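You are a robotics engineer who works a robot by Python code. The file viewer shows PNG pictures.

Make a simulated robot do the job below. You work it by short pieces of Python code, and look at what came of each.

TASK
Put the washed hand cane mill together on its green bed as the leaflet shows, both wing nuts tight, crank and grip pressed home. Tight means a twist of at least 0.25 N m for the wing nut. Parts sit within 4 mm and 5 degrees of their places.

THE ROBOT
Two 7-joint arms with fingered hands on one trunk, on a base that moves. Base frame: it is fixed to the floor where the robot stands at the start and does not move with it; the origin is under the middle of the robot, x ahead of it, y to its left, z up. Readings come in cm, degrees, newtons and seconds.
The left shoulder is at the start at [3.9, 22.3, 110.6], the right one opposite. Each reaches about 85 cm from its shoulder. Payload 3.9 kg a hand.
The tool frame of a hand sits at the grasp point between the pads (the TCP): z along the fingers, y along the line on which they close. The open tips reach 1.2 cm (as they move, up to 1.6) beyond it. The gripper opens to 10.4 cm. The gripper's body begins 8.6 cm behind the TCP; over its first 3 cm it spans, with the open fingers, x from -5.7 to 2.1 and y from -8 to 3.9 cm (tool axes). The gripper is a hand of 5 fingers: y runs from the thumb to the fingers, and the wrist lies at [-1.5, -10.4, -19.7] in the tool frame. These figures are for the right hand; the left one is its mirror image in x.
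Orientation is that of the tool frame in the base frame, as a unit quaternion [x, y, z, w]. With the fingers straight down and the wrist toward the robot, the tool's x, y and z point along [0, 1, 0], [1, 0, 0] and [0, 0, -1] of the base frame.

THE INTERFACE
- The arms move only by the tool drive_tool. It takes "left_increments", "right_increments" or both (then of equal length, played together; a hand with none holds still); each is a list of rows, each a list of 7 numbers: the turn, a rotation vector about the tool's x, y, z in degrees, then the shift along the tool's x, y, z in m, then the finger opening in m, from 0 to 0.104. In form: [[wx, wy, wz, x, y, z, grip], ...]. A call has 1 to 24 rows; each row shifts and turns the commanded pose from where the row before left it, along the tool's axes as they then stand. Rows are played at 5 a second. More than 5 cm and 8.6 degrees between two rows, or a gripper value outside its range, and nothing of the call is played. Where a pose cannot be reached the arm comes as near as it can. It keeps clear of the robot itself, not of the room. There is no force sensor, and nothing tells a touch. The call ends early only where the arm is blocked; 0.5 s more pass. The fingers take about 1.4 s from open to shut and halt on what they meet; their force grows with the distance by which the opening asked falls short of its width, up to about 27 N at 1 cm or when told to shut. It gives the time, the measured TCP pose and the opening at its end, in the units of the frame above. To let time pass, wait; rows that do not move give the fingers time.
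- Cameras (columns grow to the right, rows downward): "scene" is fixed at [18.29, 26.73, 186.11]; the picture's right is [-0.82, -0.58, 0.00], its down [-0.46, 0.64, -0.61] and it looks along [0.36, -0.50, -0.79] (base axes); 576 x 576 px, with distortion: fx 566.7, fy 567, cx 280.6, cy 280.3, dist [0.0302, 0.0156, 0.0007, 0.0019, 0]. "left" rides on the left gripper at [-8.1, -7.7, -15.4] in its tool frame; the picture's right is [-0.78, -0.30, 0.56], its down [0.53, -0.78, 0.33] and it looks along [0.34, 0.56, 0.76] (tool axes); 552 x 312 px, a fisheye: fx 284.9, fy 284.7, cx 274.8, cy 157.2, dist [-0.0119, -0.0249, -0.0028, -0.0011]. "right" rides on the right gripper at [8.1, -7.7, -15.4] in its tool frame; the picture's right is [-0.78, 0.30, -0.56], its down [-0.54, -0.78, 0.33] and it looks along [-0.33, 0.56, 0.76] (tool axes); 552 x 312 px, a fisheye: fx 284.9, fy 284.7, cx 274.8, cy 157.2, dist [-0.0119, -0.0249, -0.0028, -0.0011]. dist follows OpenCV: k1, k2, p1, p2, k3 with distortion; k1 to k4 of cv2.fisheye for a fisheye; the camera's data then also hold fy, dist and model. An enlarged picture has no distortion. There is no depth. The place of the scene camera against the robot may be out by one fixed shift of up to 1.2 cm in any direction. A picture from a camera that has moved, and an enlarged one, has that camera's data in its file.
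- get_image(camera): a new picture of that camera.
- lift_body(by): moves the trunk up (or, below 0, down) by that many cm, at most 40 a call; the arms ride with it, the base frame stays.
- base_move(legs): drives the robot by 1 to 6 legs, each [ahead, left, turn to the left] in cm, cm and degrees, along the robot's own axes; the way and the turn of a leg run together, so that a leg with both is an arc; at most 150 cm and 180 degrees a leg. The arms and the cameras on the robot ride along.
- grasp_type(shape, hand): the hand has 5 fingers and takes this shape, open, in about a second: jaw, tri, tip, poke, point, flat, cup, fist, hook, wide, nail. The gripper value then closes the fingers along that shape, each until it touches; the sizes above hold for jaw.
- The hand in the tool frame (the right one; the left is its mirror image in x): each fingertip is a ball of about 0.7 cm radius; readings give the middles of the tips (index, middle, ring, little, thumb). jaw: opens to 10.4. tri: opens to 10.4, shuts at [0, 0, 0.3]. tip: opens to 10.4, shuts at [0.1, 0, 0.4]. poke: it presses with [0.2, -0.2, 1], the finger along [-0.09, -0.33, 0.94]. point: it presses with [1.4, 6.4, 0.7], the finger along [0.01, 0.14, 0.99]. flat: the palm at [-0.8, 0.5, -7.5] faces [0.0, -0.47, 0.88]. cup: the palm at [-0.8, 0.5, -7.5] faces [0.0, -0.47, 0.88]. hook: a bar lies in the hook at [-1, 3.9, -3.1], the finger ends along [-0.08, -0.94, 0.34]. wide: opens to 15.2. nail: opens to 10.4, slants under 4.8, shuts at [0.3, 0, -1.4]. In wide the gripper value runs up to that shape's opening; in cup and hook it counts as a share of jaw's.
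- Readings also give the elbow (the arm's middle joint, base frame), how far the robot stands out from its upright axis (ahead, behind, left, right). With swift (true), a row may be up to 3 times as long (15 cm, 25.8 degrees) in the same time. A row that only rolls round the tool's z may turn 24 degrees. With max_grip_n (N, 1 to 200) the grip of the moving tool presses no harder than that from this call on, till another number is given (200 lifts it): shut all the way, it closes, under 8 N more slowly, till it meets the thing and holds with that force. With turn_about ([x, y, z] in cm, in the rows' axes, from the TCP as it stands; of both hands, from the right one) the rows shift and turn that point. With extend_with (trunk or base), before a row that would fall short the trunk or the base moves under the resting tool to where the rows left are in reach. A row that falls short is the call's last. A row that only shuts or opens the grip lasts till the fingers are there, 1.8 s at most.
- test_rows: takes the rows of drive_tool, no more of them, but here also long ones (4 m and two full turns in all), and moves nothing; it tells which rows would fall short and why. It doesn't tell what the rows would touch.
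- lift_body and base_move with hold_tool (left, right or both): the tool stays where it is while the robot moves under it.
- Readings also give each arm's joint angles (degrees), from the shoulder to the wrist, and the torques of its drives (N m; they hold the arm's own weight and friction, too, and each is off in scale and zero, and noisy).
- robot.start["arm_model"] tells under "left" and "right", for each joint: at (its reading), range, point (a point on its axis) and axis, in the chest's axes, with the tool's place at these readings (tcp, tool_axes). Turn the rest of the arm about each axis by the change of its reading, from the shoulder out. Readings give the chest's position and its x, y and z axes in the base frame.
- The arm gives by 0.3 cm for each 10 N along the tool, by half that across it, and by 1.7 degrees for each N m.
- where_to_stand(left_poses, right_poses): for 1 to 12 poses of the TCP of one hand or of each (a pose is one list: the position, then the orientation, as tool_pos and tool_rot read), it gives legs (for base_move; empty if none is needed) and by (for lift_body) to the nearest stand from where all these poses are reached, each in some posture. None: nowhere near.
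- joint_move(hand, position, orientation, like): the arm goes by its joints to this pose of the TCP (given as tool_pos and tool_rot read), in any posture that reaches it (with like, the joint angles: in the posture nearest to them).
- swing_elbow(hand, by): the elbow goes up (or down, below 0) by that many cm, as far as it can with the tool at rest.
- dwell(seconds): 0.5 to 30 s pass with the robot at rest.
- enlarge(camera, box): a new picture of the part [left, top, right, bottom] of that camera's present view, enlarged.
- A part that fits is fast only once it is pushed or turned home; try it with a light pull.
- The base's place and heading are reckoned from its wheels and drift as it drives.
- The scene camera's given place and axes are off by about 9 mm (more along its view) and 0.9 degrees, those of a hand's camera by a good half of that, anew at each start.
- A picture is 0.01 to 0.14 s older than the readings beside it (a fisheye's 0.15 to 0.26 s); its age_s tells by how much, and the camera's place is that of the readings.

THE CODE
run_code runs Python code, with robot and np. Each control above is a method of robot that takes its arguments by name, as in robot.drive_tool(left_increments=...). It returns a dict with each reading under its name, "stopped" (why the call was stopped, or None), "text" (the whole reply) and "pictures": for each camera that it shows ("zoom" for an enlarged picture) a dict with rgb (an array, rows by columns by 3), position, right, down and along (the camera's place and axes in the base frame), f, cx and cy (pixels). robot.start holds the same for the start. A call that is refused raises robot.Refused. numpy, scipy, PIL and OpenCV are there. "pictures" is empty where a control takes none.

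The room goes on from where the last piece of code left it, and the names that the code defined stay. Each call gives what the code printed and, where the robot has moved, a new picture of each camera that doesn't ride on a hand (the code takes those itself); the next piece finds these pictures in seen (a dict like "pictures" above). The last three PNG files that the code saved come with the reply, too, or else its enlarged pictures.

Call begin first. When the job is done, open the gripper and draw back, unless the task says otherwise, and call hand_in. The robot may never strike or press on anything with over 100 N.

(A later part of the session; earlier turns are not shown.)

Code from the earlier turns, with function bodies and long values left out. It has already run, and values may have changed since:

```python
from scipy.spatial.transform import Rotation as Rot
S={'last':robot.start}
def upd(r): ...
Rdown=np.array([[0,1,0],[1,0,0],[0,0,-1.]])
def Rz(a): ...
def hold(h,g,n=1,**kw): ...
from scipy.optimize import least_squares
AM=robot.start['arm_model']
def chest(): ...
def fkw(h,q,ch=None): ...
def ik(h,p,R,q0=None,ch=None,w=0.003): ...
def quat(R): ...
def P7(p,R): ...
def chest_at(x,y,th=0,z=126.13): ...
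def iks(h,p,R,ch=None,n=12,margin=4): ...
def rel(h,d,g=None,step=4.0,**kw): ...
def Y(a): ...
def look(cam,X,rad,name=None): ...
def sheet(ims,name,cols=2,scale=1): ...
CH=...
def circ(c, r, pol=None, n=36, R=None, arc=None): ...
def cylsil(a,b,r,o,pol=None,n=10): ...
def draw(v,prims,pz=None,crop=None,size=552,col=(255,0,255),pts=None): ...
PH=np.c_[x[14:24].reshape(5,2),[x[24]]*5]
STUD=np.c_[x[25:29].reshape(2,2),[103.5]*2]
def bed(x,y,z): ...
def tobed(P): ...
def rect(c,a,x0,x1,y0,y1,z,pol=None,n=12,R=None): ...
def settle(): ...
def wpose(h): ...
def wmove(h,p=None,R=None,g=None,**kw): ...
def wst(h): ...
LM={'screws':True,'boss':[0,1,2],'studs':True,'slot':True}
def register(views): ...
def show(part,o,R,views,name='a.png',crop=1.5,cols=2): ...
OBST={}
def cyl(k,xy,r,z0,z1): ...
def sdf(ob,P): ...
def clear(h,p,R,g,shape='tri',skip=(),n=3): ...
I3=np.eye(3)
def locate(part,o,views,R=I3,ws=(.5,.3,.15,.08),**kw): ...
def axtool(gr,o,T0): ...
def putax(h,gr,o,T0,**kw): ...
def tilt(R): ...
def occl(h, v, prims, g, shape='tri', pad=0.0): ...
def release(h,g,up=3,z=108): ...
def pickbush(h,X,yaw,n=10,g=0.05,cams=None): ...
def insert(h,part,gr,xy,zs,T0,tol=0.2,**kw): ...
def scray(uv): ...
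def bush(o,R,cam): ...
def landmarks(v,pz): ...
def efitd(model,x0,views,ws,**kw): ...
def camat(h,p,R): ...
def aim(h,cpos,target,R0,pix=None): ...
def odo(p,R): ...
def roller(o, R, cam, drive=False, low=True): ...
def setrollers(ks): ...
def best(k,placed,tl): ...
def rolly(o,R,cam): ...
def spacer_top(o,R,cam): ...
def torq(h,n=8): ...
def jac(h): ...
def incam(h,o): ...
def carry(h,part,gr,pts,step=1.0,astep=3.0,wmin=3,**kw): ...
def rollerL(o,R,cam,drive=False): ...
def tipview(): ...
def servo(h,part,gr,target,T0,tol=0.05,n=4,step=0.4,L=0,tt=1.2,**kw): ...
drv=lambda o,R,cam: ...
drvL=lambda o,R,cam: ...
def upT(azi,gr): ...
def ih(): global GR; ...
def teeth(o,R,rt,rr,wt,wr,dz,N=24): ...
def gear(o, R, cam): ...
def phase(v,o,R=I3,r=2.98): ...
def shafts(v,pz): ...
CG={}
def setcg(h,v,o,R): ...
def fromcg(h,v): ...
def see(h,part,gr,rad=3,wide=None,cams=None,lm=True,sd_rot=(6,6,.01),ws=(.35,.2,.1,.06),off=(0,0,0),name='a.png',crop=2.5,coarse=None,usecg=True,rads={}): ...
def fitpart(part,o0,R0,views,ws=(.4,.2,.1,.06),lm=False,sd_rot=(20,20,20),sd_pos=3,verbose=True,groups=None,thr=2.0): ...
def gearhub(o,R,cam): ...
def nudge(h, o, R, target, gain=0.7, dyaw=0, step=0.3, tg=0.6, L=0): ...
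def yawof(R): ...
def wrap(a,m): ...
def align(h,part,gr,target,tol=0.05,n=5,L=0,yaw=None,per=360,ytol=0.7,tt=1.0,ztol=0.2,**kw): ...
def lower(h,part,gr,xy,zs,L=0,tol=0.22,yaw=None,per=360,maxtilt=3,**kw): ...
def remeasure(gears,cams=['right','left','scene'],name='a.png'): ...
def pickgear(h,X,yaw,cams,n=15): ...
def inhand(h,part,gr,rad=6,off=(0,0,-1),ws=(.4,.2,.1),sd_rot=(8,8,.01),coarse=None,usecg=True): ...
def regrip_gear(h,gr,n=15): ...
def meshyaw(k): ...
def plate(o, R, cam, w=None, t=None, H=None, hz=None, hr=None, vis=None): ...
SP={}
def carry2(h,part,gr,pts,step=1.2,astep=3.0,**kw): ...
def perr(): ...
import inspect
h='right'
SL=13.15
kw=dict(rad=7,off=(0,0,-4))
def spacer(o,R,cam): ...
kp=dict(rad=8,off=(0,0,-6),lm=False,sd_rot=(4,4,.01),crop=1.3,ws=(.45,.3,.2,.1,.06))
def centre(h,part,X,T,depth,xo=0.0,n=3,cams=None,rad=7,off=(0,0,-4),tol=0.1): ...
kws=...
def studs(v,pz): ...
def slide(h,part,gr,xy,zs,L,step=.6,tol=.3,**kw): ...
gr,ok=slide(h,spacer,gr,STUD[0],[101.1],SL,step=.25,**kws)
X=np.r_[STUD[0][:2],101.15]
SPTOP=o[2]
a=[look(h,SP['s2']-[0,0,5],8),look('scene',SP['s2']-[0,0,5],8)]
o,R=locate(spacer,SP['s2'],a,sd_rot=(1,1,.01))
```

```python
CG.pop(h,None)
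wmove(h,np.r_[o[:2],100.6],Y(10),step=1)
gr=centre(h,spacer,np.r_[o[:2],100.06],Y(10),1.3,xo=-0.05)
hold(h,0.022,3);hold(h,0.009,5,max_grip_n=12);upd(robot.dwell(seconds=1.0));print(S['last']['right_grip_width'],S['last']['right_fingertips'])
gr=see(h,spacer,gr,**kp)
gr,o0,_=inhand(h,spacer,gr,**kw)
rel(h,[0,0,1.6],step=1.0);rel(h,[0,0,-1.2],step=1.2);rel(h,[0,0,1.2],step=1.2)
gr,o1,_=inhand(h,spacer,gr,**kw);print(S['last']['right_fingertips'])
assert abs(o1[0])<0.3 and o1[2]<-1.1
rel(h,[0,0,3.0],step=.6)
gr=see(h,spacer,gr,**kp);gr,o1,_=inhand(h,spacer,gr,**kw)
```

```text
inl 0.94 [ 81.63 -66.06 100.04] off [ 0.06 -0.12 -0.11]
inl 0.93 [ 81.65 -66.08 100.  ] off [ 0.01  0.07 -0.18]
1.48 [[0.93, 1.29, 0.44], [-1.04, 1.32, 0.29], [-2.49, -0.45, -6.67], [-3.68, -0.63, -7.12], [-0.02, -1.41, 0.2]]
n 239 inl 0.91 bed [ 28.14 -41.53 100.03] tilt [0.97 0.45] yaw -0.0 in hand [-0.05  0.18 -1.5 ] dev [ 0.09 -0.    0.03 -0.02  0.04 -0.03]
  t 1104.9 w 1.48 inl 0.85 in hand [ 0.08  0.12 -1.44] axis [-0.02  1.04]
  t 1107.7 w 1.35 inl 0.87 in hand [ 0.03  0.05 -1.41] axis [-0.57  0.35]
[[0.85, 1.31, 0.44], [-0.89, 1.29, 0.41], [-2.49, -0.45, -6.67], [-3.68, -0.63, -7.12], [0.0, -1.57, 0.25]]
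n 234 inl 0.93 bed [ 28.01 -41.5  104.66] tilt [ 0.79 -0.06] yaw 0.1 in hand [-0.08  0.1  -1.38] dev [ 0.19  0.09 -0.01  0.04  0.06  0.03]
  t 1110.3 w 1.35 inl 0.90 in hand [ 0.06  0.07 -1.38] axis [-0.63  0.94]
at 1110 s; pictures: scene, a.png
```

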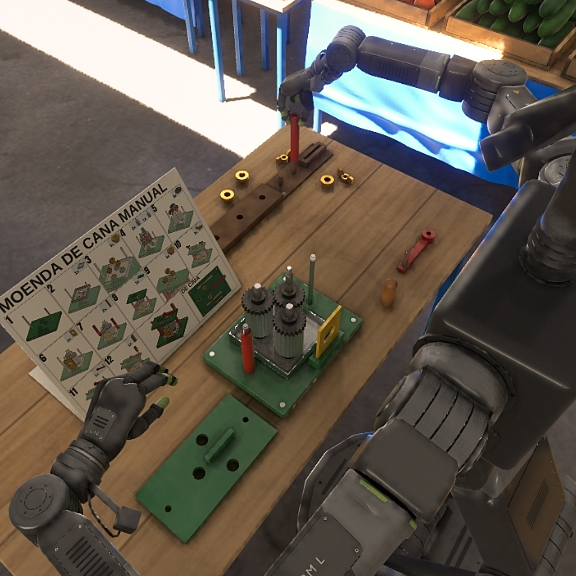

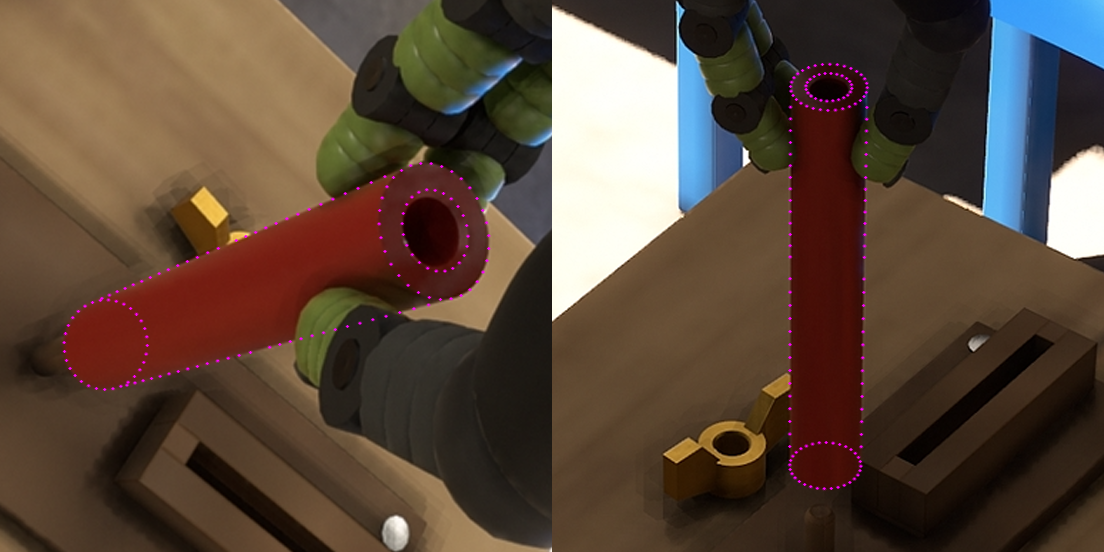

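```python
gr=carry(h,spacer,gr,[([80.5,-65,107],Y(10)),([72,-58,109],Y(14)),([64,-48,113],Y(18)),([58,-39,118.3],Y(20)),([54.51,-33.73,118.0],Y(20))],step=1.0,wmin=1.0,**kw)
gr=see(h,spacer,gr,**kws);wst(h)
gr=align(h,spacer,gr,np.r_[STUD[1][:2],117.0],tol=0.07,n=5,L=SL,tt=1.5,**kws)
```

```text
t 1110.9 w 1.35 inl 0.89 in hand [ 0.06  0.07 -1.38] axis [-0.61  0.95]
  t 1112.4 w 1.35 inl 0.86 in hand [ 0.05  0.08 -1.37] axis [-0.63  1.  ]
  t 1116.2 w 1.36 inl 0.88 in hand [ 0.04  0.12 -1.38] axis [-0.83  1.65]
  t 1120.0 w 1.36 inl 0.85 in hand [ 0.02  0.14 -1.35] axis [-0.82  1.8 ]
  t 1124.1 w 1.35 inl 0.91 in hand [ 0.03  0.12 -1.36] axis [-0.85  1.57]
  t 1126.5 w 1.35 inl 0.90 in hand [ 0.02  0.14 -1.34] axis [-0.76  1.64]
n 1096 inl 0.85 bed [  0.3  -10.08 117.96] tilt [-0.24 -0.24] yaw 10.1 in hand [-0.    0.25 -1.13] dev [ 0.07  0.04  0.08  0.23  0.02 -0.03]
right W [ 54.61 -33.89 116.82] ypr [20.14 -1.76 -0.73] w 1.35 q [ 96.  40. -73. 133.  70. -91.  72.] el [ 46. -68. 129.]
n 1136 inl 0.82 bed [ -0.01 -10.04 116.98] tilt [-0.24 -0.21] yaw 10.1 in hand [-0.16  0.21 -1.3 ] dev [-0.   -0.05  0.08  0.1   0.07 -0.1 ]
   err [0.04 0.02]
at 1129 s; pictures: scene, a.png
```

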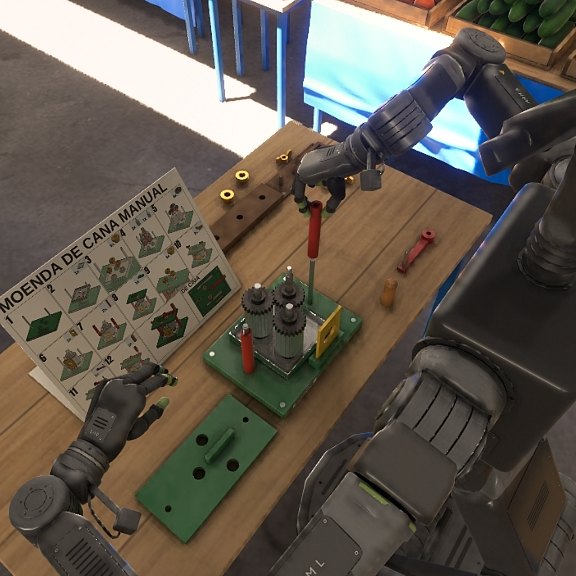

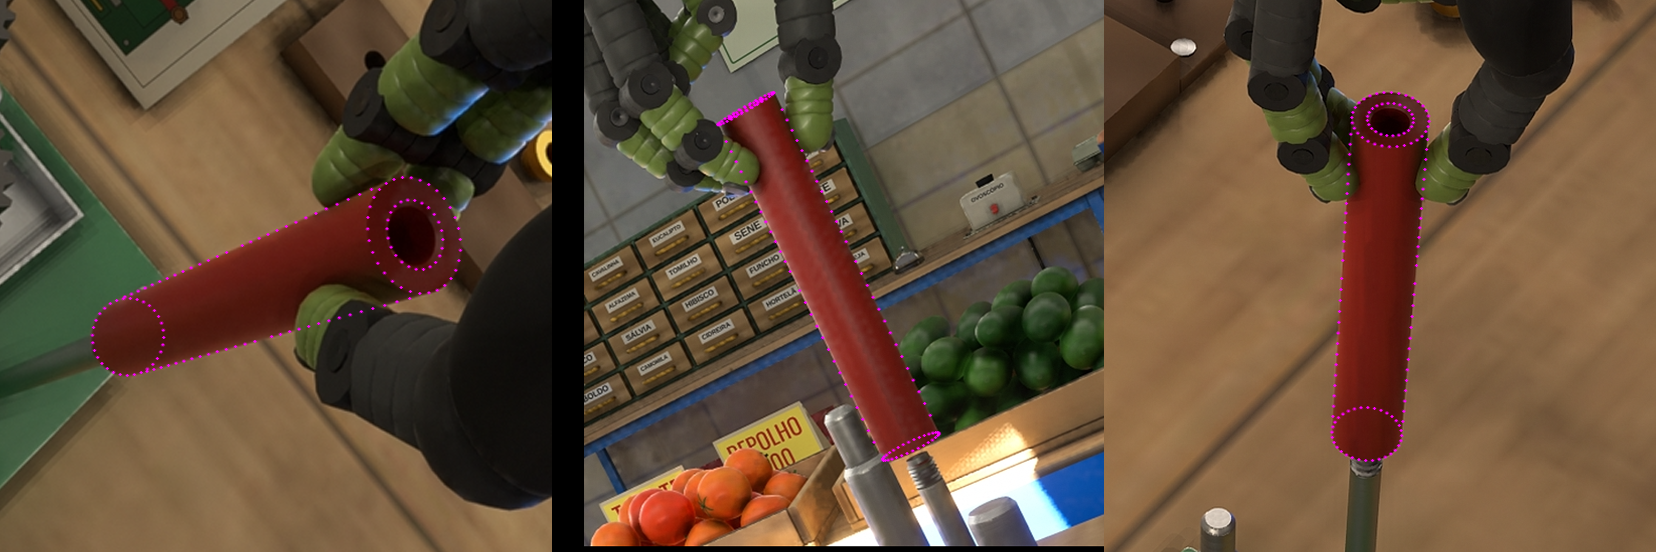

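```python
gr,ok=lower(h,spacer,gr,STUD[1],[116.5,116.0,115.0],L=SL,maxtilt=4,**kws)
assert ok
LM['stud'][1]='none'
gr,ok=slide(h,spacer,gr,STUD[1],[113,110.5,108,105.5,103,101.6],SL,**kws);wst(h)
```

```text
n 1146 inl 0.82 bed [  0.01 -10.01 116.52] tilt [0.2  0.11] yaw 10.1 in hand [-0.08  0.23 -1.19] dev [ 0.03  0.01  0.1   0.15  0.13 -0.05]
n 1180 inl 0.82 bed [ -0.06  -9.94 116.06] tilt [-0.02  0.58] yaw 10.1 in hand [-0.02  0.19 -1.19] dev [ 0.02  0.07  0.06  0.18  0.05 -0.08]
n 1189 inl 0.82 bed [  0.05  -9.89 115.04] tilt [-0.08  0.77] yaw 10.1 in hand [-0.11  0.27 -1.17] dev [ 0.    0.03  0.15  0.24 -0.01 -0.04]
n 1109 inl 0.83 bed [ -0.05 -10.14 112.98] tilt [-0.26 -0.2 ] yaw 10.1 in hand [-0.05  0.23 -1.17] dev [-0.03  0.09  0.03  0.17  0.15 -0.09]
n 1080 inl 0.83 bed [  0.02 -10.04 110.37] tilt [-0.06  0.33] yaw 10.0 in hand [-0.21  0.18 -1.22] dev [-0.13  0.15 -0.    0.21  0.1  -0.06]
n 1119 inl 0.82 bed [  0.11 -10.03 108.06] tilt [0.72 0.12] yaw 10.0 in hand [-0.07  0.23 -1.09] dev [-0.02  0.1   0.21  0.24  0.19  0.02]
n 1136 inl 0.83 bed [ -0.02  -9.99 105.54] tilt [-0.27  0.09] yaw 10.0 in hand [-0.06  0.25 -1.35] dev [ 0.01 -0.02  0.06  0.21  0.05 -0.01]
n 1116 inl 0.83 bed [ -0.05 -10.05 103.  ] tilt [-0.39  0.16] yaw 10.0 in hand [-0.01  0.12 -1.27] dev [ 0.11  0.1   0.06  0.13  0.11 -0.05]
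n 1084 inl 0.79 bed [  0.02 -10.01 101.58] tilt [-0.32  0.17] yaw 10.0 in hand [-0.04  0.2  -1.3 ] dev [-0.03 -0.04  0.11  0.16  0.09 -0.09]
right W [ 54.37 -33.76 100.28] ypr [19.98 -1.67 -0.79] w 1.33 q [ 75.  41. -89. 136.  38. -82.  76.] el [ 45. -69. 119.]
at 1145 s; pictures: scene, a.png
```

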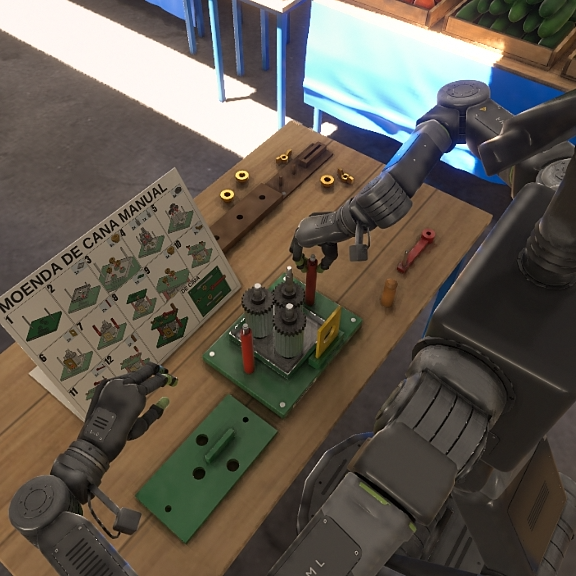

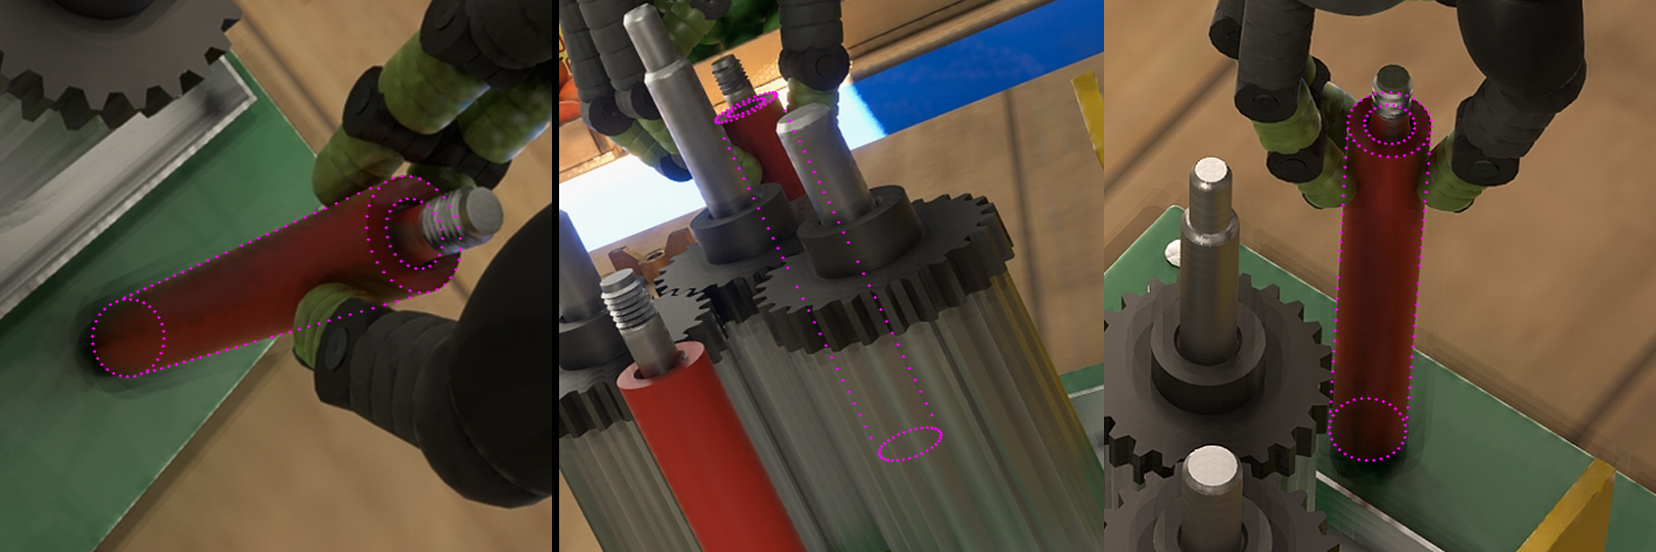

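```python
gr,ok=slide(h,spacer,gr,STUD[1],[101.15],SL,step=.25,**kws)
release(h,0.035,up=5,z=111)
settle();X=np.r_[STUD[1][:2],101.2]
a=[look(c,X-[0,0,6],8) for c in ('right','left','scene')]
o,R=fitpart(spacer,X,I3,a,lm=True,sd_rot=(1,1,.01));show(spacer,o,R,a,crop=1.4,cols=3);print(tobed(o))
LM['stud'][1]='spt';OBST.pop('s2');cyl('sp1',STUD[1],1.05,88,101.2);CG.pop(h,None)
print(PH)
v1=look('scene',[49.7,4.7,87.5],14);v2=look('scene',[49.7,0,88],6)
sheet([v1,v2],'b.png')
```

```text
n 1071 inl 0.79 bed [  0.    -9.97 101.2 ] tilt [-0.26  0.25] yaw 10.0 in hand [-0.    0.2  -1.25] dev [ 0.03  0.11  0.16  0.2  -0.    0.04]
fit n 614 inl 0.84 med px 0.27
 part [ 54.59 -33.74 101.04] ypr [0.   0.06 0.15] sd [0.01 0.01 0.01 0.04 0.03 0.01]
[[  0.09 -10.02 101.04]]
[[53.36  2.36 87.24]
 [45.96  2.63 87.24]
 [49.82  7.2  87.24]
 [49.39 -5.3  87.24]
 [50.09 14.69 87.24]]
at 1152 s; pictures: scene, a.png, b.png
```

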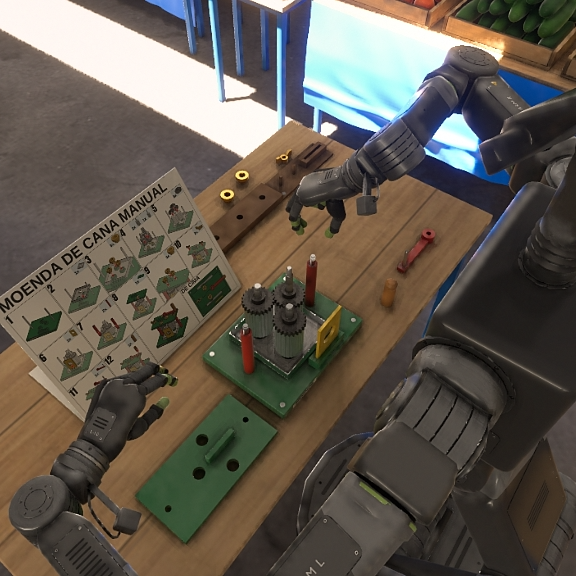

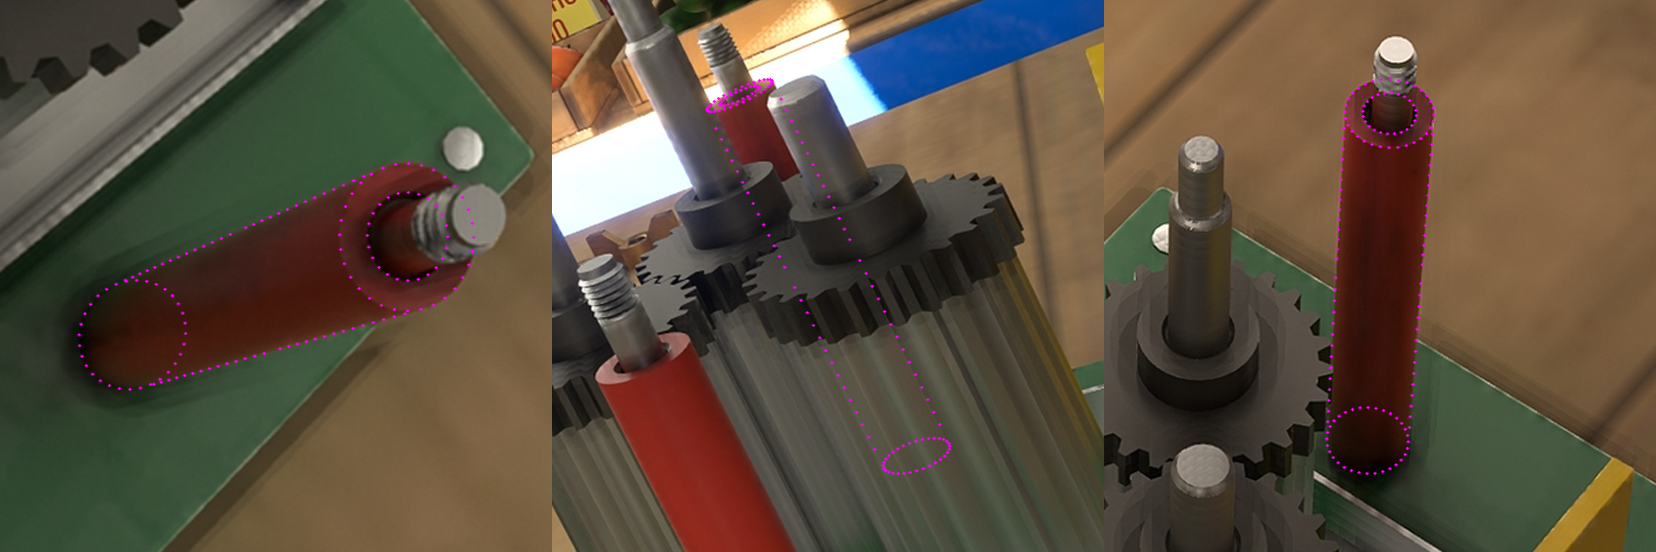

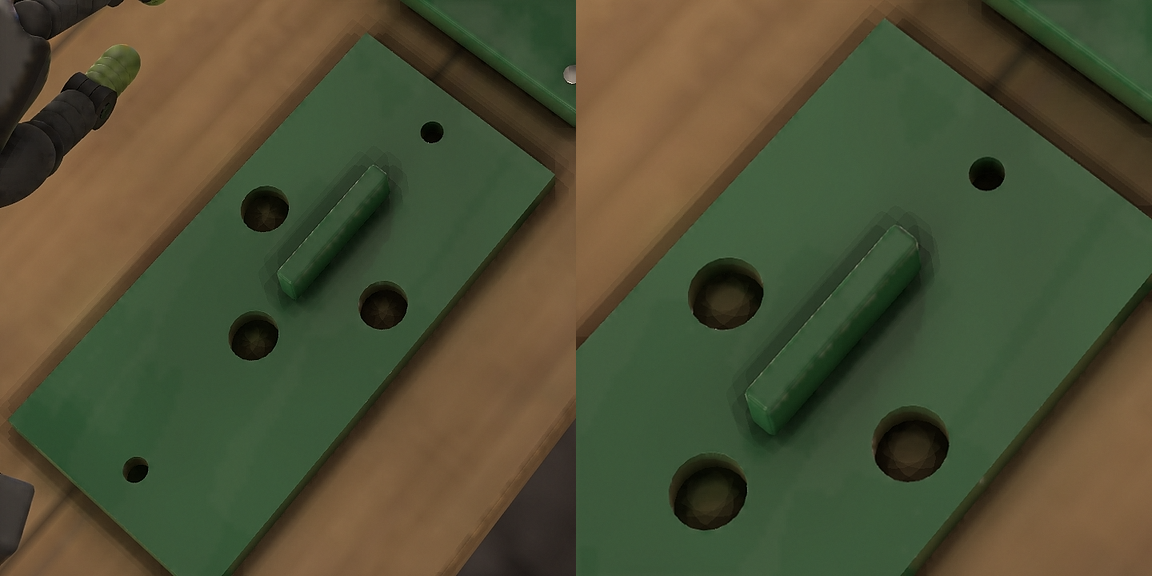

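```python
print(np.array(AM['left']['range']).tolist(),np.array(AM['right']['range']).tolist())
rel('right',[0,-6,5]);
h='left'
PC=PH[3:5].mean(0);print(PC,np.degrees(np.arctan2(*(PH[4]-PH[3])[[0,1]])))
wmove(h,[52,6,108],Y(-60),0.03)
VP=[]
for p,yw in (([53,4,101],-60),([50,1,99],-10),([50,-1,101],-120)):
    try:
        wmove(h,p,Y(yw),0.05);settle();wst(h)
        VP+=[look(h,PC,14),look(h,PC+[0,-3,1],6)]
    except RuntimeError as e: print(e)
sheet(VP,'a.png',4,0.8)
```

```text
[[-66.0, 170.0], [-23.0, 147.0], [-147.0, 147.0], [2.0, 144.0], [-164.0, 164.0], [-115.0, 115.0], [-172.0, 172.0]] [[-66.0, 170.0], [-23.0, 147.0], [-147.0, 147.0], [2.0, 144.0], [-164.0, 164.0], [-115.0, 115.0], [-172.0, 172.0]]
[49.74  4.69 87.24] 2.0224946257488408
left W [ 53.11   3.86 101.04] ypr [-59.95   0.11   0.03] w 4.69 q [-22. 111.  -2. 121. 128. -30. -51.] el [ 26.  26. 136.]
left W [49.94  1.33 99.17] ypr [-12.58  -0.02  -0.16] w 4.69 q [-33. 147. -14. 144. 164.  34. -32.] el [ 37.  14. 148.]
left W [ 50.02  -1.04 100.9 ] ypr [-119.87   -0.02    0.36] w 4.69 q [ -52.  122.   30.  112.  143.  -60. -102.] el [ 36.  23. 136.]
at 1164 s; pictures: scene, a.png
```

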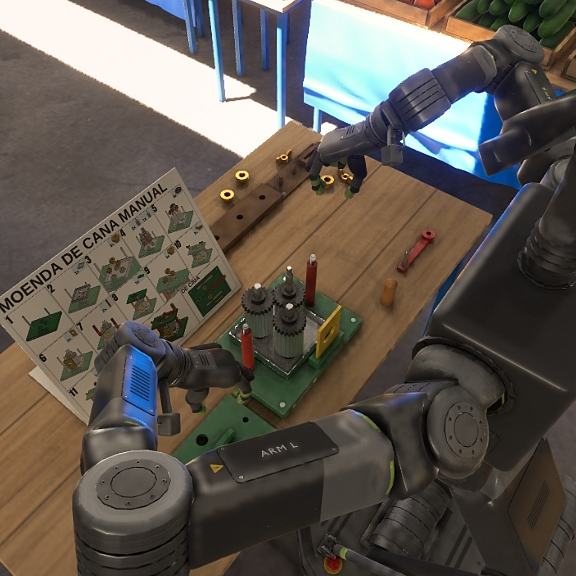

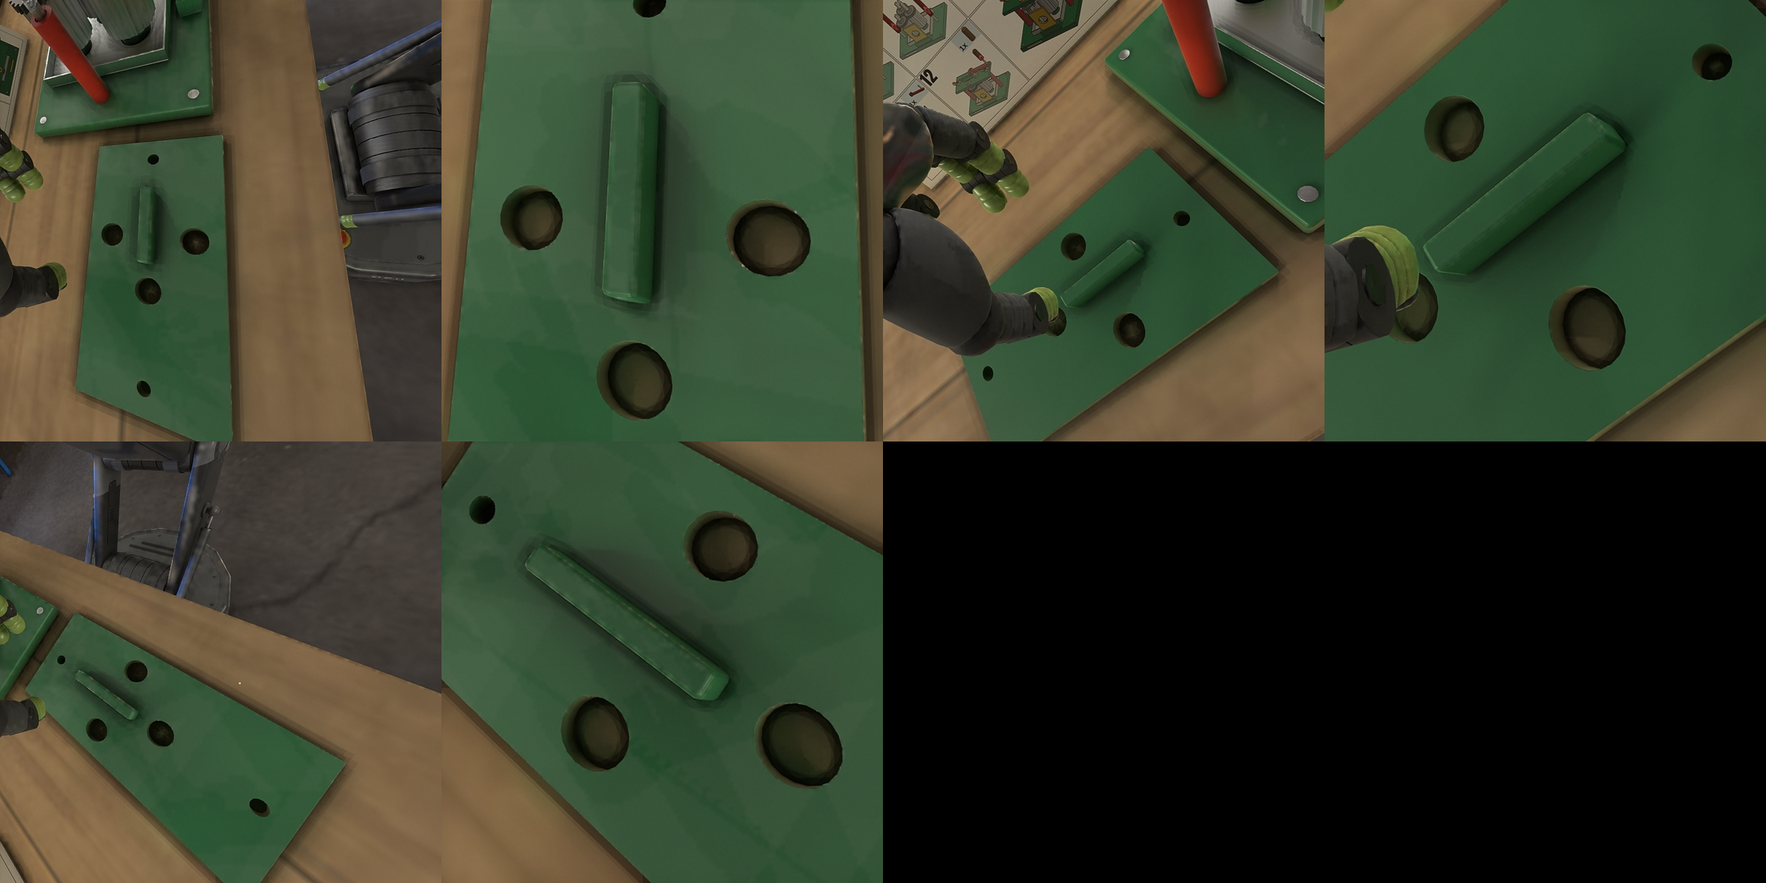

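```python
TPD=dict(hx=5.5,y0=-12.,y1=12.,rw=.5,r0=0.,r1=6.5,rh=1.8,th=1.2)
TPH=np.array([[-3.7,2.2,0],[3.7,2.2,0],[0,-2.5,0],[0,10,0],[0,-10,0]],float)
def topplate(o,R,cam,D=None,rib=True):
    D=D or TPD
    pr=[circ(o+R@TPH[i],1.105 if i<3 else .52,('G',-1),28 if i<3 else 18,R) for i in range(5)]
    pr+=rect(o,0,-D['hx'],D['hx'],D['y0'],D['y1'],0,None,16,R)
    if rib: pr+=rect(o,0,-D['rw'],D['rw'],D['r0'],D['r1'],D['rh'],None,8,R)
    return pr
print(CH.keys())
o=PC.copy();R=Rz(180-2.02)
vs=VP+[v1,v2]
show(topplate,o,R,[VP[0],VP[1],VP[3],VP[5],v1,v2],crop=None,cols=3)
```

```text
dict_keys(['L', 'G', 'Y', 'R', 'B'])
at 1164 s; pictures: a.png
```

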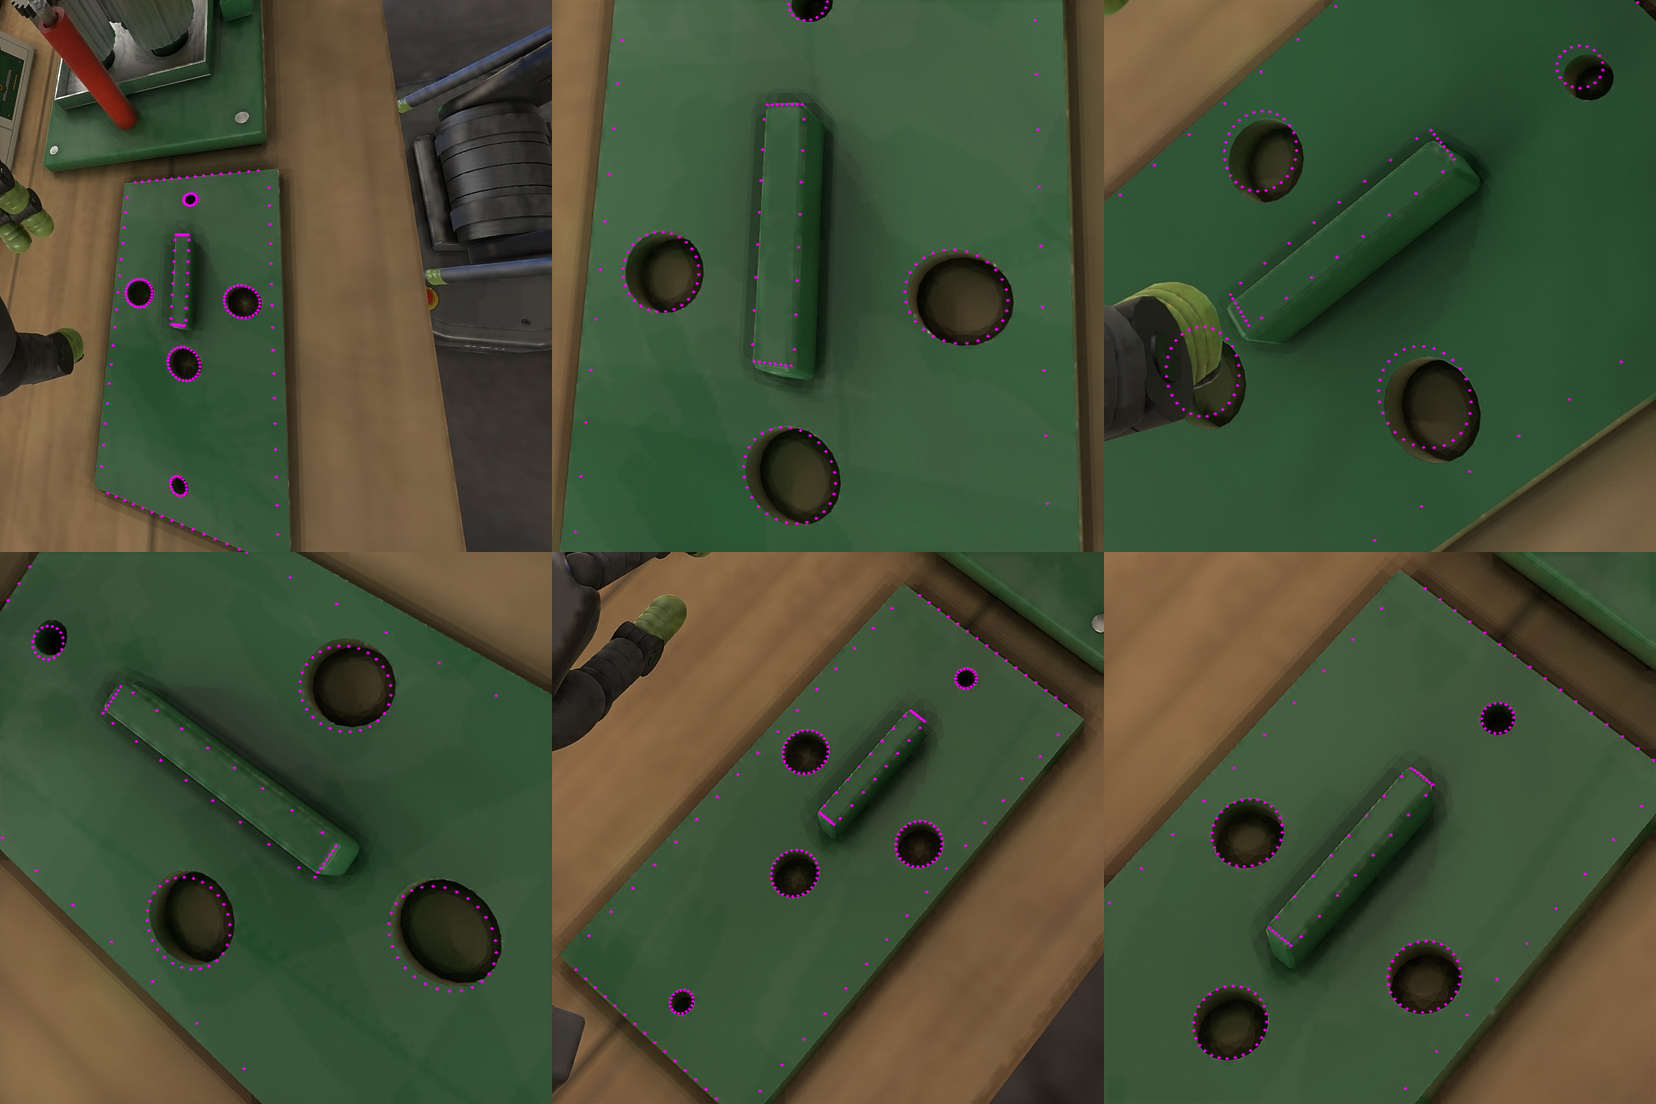

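```python
TPD.update(hx=6.1,r0=-.1)
keys=['hx','y0','y1','rw','r0','r1','rh']
def mod(x,v,pz):
    D=dict(zip(keys,x[4:]));return topplate(x[:3],Rz(x[3]),pz[0],D)
x=efitd(mod,np.r_[PC,177.98,[TPD[k] for k in keys]],vs,(.45,.3,.15,.08))
print(x);TPD.update(dict(zip(keys,x[4:])));TO,TR=x[:3],Rz(x[3])
show(topplate,TO,TR,[VP[0],VP[1],VP[3],VP[5],v1,v2],crop=None,cols=3)
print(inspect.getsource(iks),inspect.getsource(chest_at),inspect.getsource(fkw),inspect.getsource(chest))
print({k:S['last'][k] for k in S['last'] if 'chest' in k or 'base' in k or 'trunk' in k})
```

```text
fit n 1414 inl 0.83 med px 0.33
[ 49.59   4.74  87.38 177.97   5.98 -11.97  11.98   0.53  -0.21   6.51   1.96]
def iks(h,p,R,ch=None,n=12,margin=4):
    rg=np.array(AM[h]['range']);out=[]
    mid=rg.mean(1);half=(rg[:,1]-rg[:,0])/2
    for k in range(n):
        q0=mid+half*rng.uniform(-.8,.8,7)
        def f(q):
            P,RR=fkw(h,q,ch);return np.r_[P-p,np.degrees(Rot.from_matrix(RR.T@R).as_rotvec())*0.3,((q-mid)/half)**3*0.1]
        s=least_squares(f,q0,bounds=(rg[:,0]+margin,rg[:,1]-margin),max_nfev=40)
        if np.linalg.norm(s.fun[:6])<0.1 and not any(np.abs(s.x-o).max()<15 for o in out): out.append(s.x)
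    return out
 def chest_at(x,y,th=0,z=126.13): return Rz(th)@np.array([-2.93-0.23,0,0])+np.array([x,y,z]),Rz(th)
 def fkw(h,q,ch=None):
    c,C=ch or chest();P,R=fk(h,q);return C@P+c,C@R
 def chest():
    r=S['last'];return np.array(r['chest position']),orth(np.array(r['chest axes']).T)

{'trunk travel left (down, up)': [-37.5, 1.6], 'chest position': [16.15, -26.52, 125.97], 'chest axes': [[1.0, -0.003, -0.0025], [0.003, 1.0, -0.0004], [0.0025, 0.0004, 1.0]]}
at 1164 s; pictures: a.png
```

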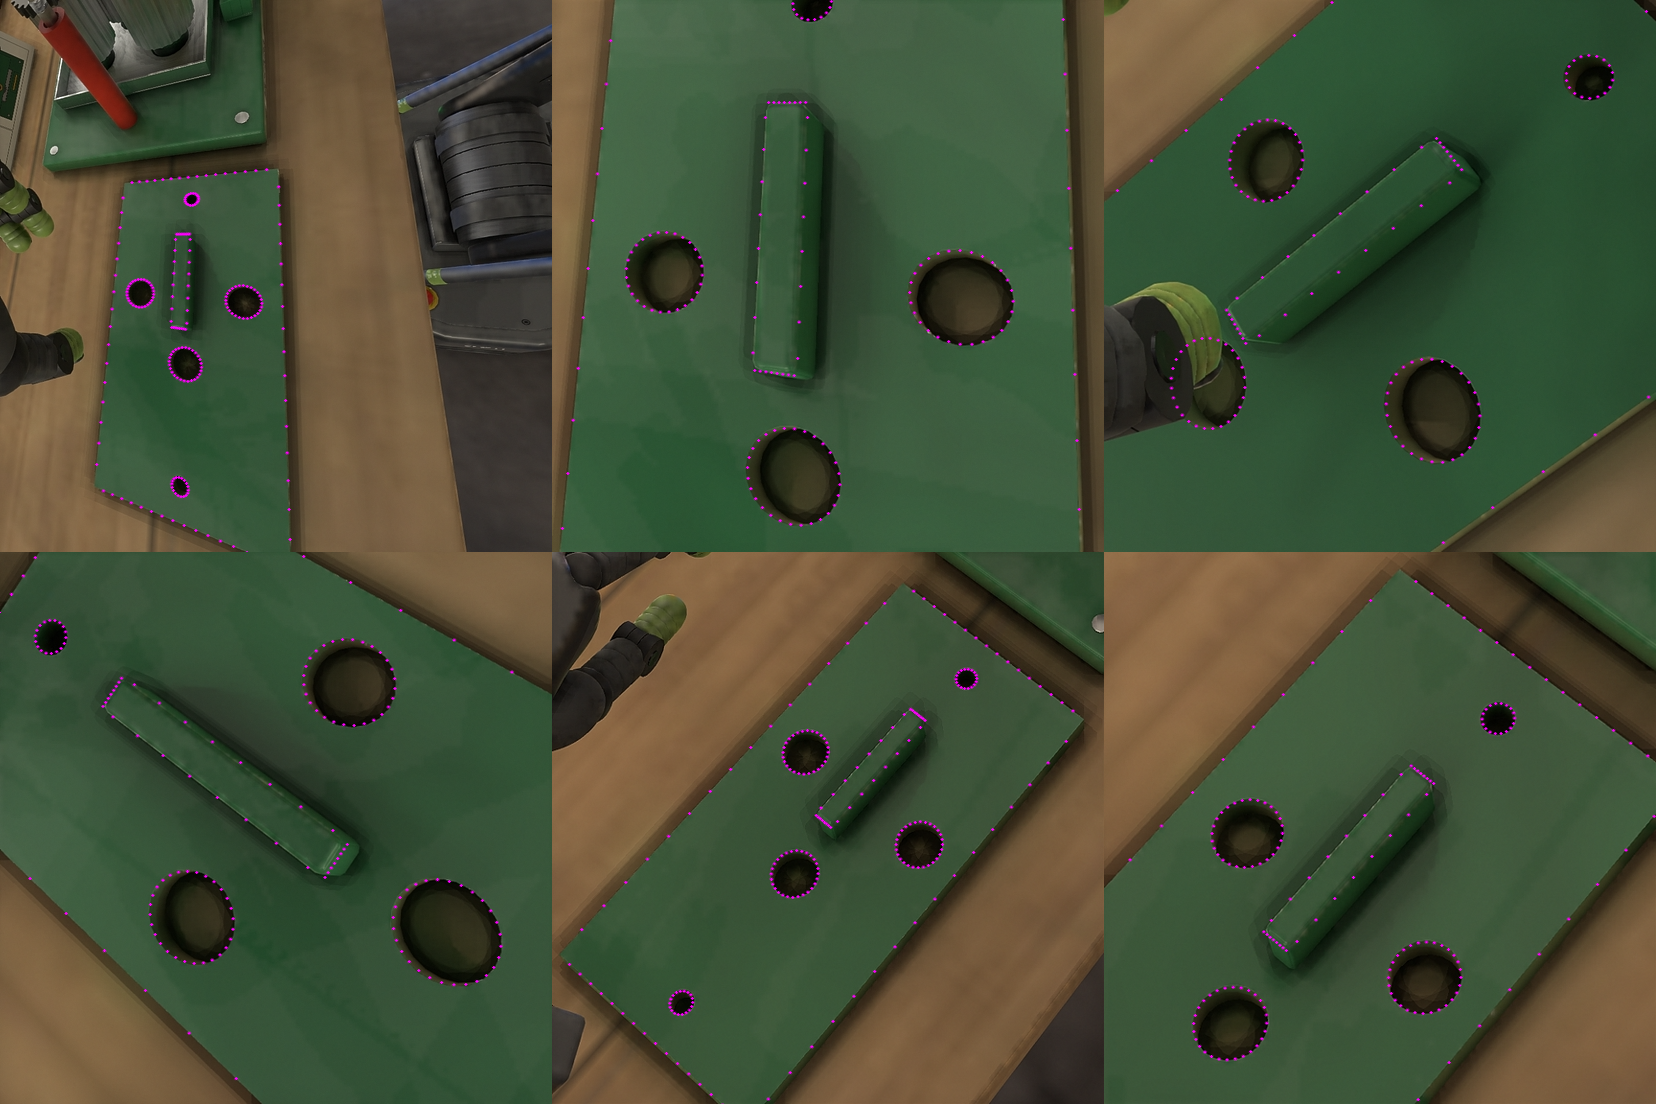

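```python
TPD.update(hx=6.0,y0=-12,y1=12,rw=.55,r0=-.22,r1=6.5,rh=1.97)
rg=np.array(AM['left']['range'])
def cont(h,q,poses,ch):
    rg=np.array(AM[h]['range']);mid=rg.mean(1);half=(rg[:,1]-rg[:,0])/2;out=[]
    for p,R in poses:
        p,R=odo(p,R);q0=q.copy()
        def f(q):
            P,RR=fkw(h,q,ch);return np.r_[P-p,np.degrees(Rot.from_matrix(RR.T@R).as_rotvec())*0.3,((q-mid)/half)**5*0.1,(q-q0)*.004]
        s=least_squares(f,np.clip(q,rg[:,0]+1.1,rg[:,1]-1.1),bounds=(rg[:,0]+1,rg[:,1]-1),max_nfev=30);q=s.x
        out.append((q,np.linalg.norm(s.fun[:6]),np.minimum(q-rg[:,0],rg[:,1]-q).min()))
    return out
path=[([49.6,3.4,88.5],Y(-182))]+[([52,7,94],Y(y)) for y in range(-182,-59,20)]+[([53,0,111],Y(-60)),([54,-10,111],Y(-40)),([54.8,-20,111],Y(-20)),([54.8,-22.4,110],Y(-2)),([54.8,-22.4,103.6],Y(-2))]
for bx,by in ((19,-26.87),(12,-26.87),(12,-20),(19,-15)):
    ch=chest_at(bx,by);print('base',bx,by)
    for q in iks('left',*odo(*path[0]),ch=ch,n=6):
        out=cont('left',q,path,ch);print(' ',q.round(0),'->',out[-1][0].round(0),'err %.2f'%max(o[1] for o in out),'marg',[int(o[2]) for o in out])
```

```text
base 19 -26.87
  [  79.   53. -107.   97.  -75.   92.   41.] -> [ 140.   -2. -143.  131.   58.  -41.  140.] err 9.55 marg [22, 14, 20, 27, 37, 43, 38, 30, 13, 1, 1, 1, 3]
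  [  75.   53. -102.   97.  103.  -95. -139.] -> [ 92.  28. -98. 131.  50. -92. 103.] err 0.01 marg [20, 12, 18, 26, 35, 40, 38, 30, 19, 9, 10, 13, 12]
base 12 -26.87
  [  97.  -19.  140.   79. -140.  -74.  145.] -> [ 112.  -22.  146.  143.  -44. -114.  171.] err 24.86 marg [3, 6, 10, 6, 1, 1, 1, 1, 1, 1, 1, 1, 1]
base 12 -20
  [  78.   37. -105.   80.  109.  -95. -140.] -> [  96.   15. -102.  110.   55.  -82.   99.] err 0.01 marg [19, 13, 18, 27, 37, 39, 45, 36, 29, 24, 29, 29, 32]
  [  81.   36. -109.   80.  -68.   93.   40.] -> [ 127.   -2. -134.  110.   71.  -48.  117.] err 7.53 marg [22, 15, 21, 29, 39, 40, 38, 31, 6, 1, 1, 13, 12]
base 19 -15
  [ 64.  39. -87.  97. -81.  99.  58.] -> [ 139.  -18. -133.  114.   79.  -42.  131.] err 5.01 marg [16, 11, 19, 29, 39, 33, 26, 8, 1, 1, 1, 5, 5]
  [  70.   39.  -96.   97.  103.  -94. -123.] -> [ 92.   5. -98. 114.  54. -94. 108.] err 0.01 marg [21, 15, 22, 32, 39, 33, 26, 19, 13, 12, 23, 16, 20]
  [  78.   37. -107.   97.  -71.   88.   55.] -> [ 139.  -18. -133.  114.   79.  -42.  131.] err 5.01 marg [27, 20, 27, 36, 39, 33, 26, 7, 1, 1, 1, 5, 5]
at 1164 s; pictures: none, as the robot has not moved
```

```python
wmove(h,[50,6,110],Y(-110),0.04);wst(h)
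r=upd(robot.base_move(legs=[[-6,5,0]]));print(r['stopped'],r['text'][:300])
wmove(h,[46,16,112],Y(-100));wst(h)
p,R=odo([46,16,112],Y(-100));print([q.round(0) for q in iks(h,p,R,n=10)])
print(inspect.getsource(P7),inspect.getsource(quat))
```

```text
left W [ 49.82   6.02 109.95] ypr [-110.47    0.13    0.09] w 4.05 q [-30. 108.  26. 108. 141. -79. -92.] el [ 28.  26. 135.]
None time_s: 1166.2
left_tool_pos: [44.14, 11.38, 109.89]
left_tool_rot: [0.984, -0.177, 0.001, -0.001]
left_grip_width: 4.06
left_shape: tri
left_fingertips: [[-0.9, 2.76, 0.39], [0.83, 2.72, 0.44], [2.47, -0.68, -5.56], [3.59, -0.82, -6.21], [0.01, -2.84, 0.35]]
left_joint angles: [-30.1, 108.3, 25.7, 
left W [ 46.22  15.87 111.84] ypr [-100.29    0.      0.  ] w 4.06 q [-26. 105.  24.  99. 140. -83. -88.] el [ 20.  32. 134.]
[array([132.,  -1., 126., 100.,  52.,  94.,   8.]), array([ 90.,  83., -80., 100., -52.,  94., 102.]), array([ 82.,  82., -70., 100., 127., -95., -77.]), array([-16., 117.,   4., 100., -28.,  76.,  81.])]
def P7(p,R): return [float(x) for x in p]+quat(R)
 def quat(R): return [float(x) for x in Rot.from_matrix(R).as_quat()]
at 1167 s; pictures: scene
```

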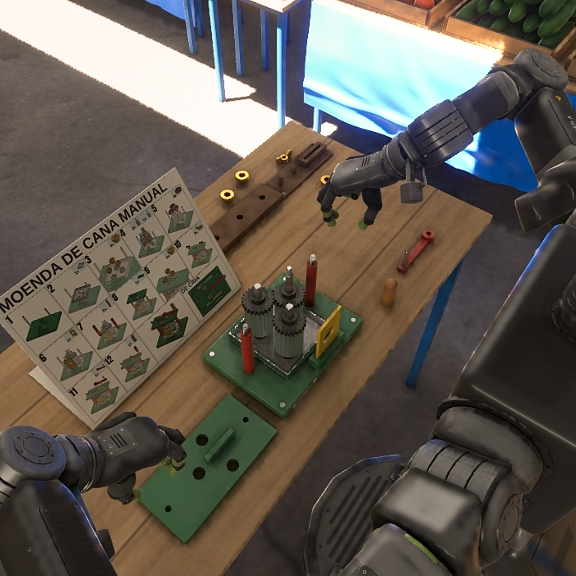

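```python
p,R=odo([48,10,112],Y(-100));q,e=ik('left',p,R,[88,60,-85,100,110,-90,-70]);print(q,e)
r=upd(robot.joint_move(hand='left',position=[float(x) for x in p],orientation=quat(R),like=[float(x) for x in q]));print(r['stopped']);wst('left')
V=[]
for p,yw in (([55,-34,116],50),([53,-26,117],35)):
    wmove('right',p,Y(yw));settle();V.append(look('right',bed(-2,0,93),14))
register(V);sheet([draw(v,landmarks(v,v.pose())) for v in V],'a.png')
```

```text
[ 89.99  75.92 -79.48 103.23 127.23 -87.77 -69.7 ] 0.0006964617078303169
None
left W [ 48.04  10.19 111.83] ypr [-99.95   0.1   -0.12] w 4.06 q [ 77.  76. -66. 103. 124. -89. -69.] el [ 24.  32. 126.]
fit n 640 inl 0.88 med px 0.33
blobs 8 odo [-0.37 -0.18 -0.03] dev [[ 0.04  0.08 -0.04  0.09  0.19 -0.04]
 [-0.01 -0.1  -0.04 -0.01  0.17 -0.07]]
at 1176 s; pictures: scene, a.png
```

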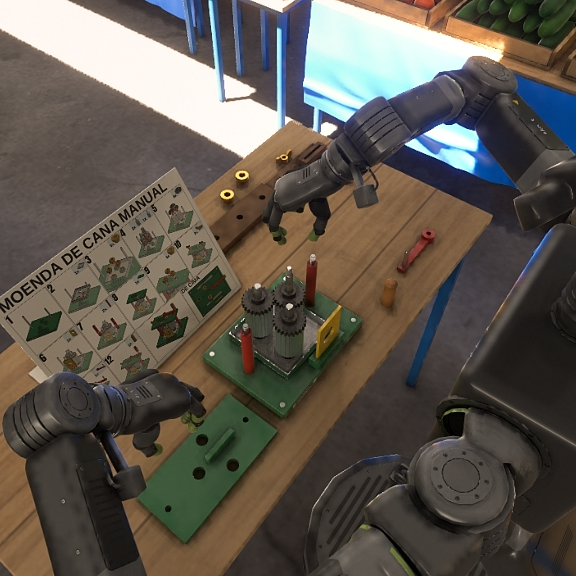

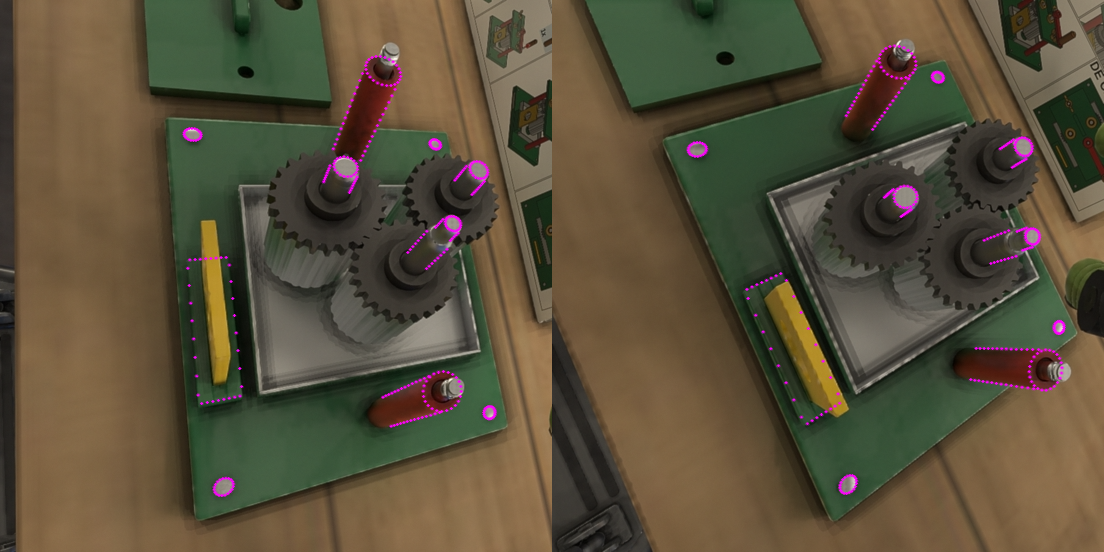

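```python
OBSR2=aim('right',[58,-51,120],bed(0,-2,102),Y(80));print(OBSR2[0],Rot.from_matrix(OBSR2[1]@Rdown.T).as_euler('ZYX',degrees=True),ik('right',*odo(*OBSR2)))
print(clear('right',*OBSR2,3))
wmove('right',[60,-42,120],Y(60),0.02);wmove('right',*OBSR2);wst('right')
h='left'
for p,yw in (([53,0,112],-60),([54,-10,112],-40),([54.8,-20,112],-20),([54.8,-22.4,111],-2)):
    wmove(h,p,Y(yw),0.03);wst(h)
settle()
ims=[robot.get_image(camera=c)['pictures'][c]['rgb'] for c in ['left','right']]
sheet(ims,'a.png',2)
```

```text
[ 63.04 -38.1  106.95] [ 88.17 -20.35  12.33] (array([ 62.25,  33.29, -41.62,  63.75, 112.36, -93.47, -60.43]), np.float64(0.006802032887366991))
[(7.7, 'stud1', (1.0, 2.0, 0.0)), (8.6, 'sp1', (1.0, 2.0, 0.0)), (10.6, 'R2s', (1.0, 4.0, -1.0))]
right W [ 63.16 -38.02 106.68] ypr [ 88.09 -20.19  12.46] w 1.93 q [ 69.  38. -59.  64. 124. -86. -64.] el [ 39. -63. 117.]
left W [ 52.87  -0.09 112.15] ypr [-60.01  -0.41  -0.23] w 2.9 q [ 80.  69. -67. 117. 100. -67. -13.] el [ 28.  30. 125.]
left W [ 54.18  -9.86 112.  ] ypr [-40.13   0.21   0.1 ] w 2.9 q [ 84.  52. -72. 123.  75. -72.  32.] el [ 36.  25. 125.]
left W [ 54.52 -20.06 111.77] ypr [-19.98  -0.28  -0.2 ] w 2.9 q [ 88.  29. -78. 120.  59. -88.  69.] el [ 44.  15. 126.]
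left W [ 54.99 -22.46 111.1 ] ypr [-2.3   0.    0.16] w 2.9 q [  88.   19.  -80.  115.   55. -100.   87.] el [ 46.  10. 126.]
at 1187 s; pictures: scene, a.png
```

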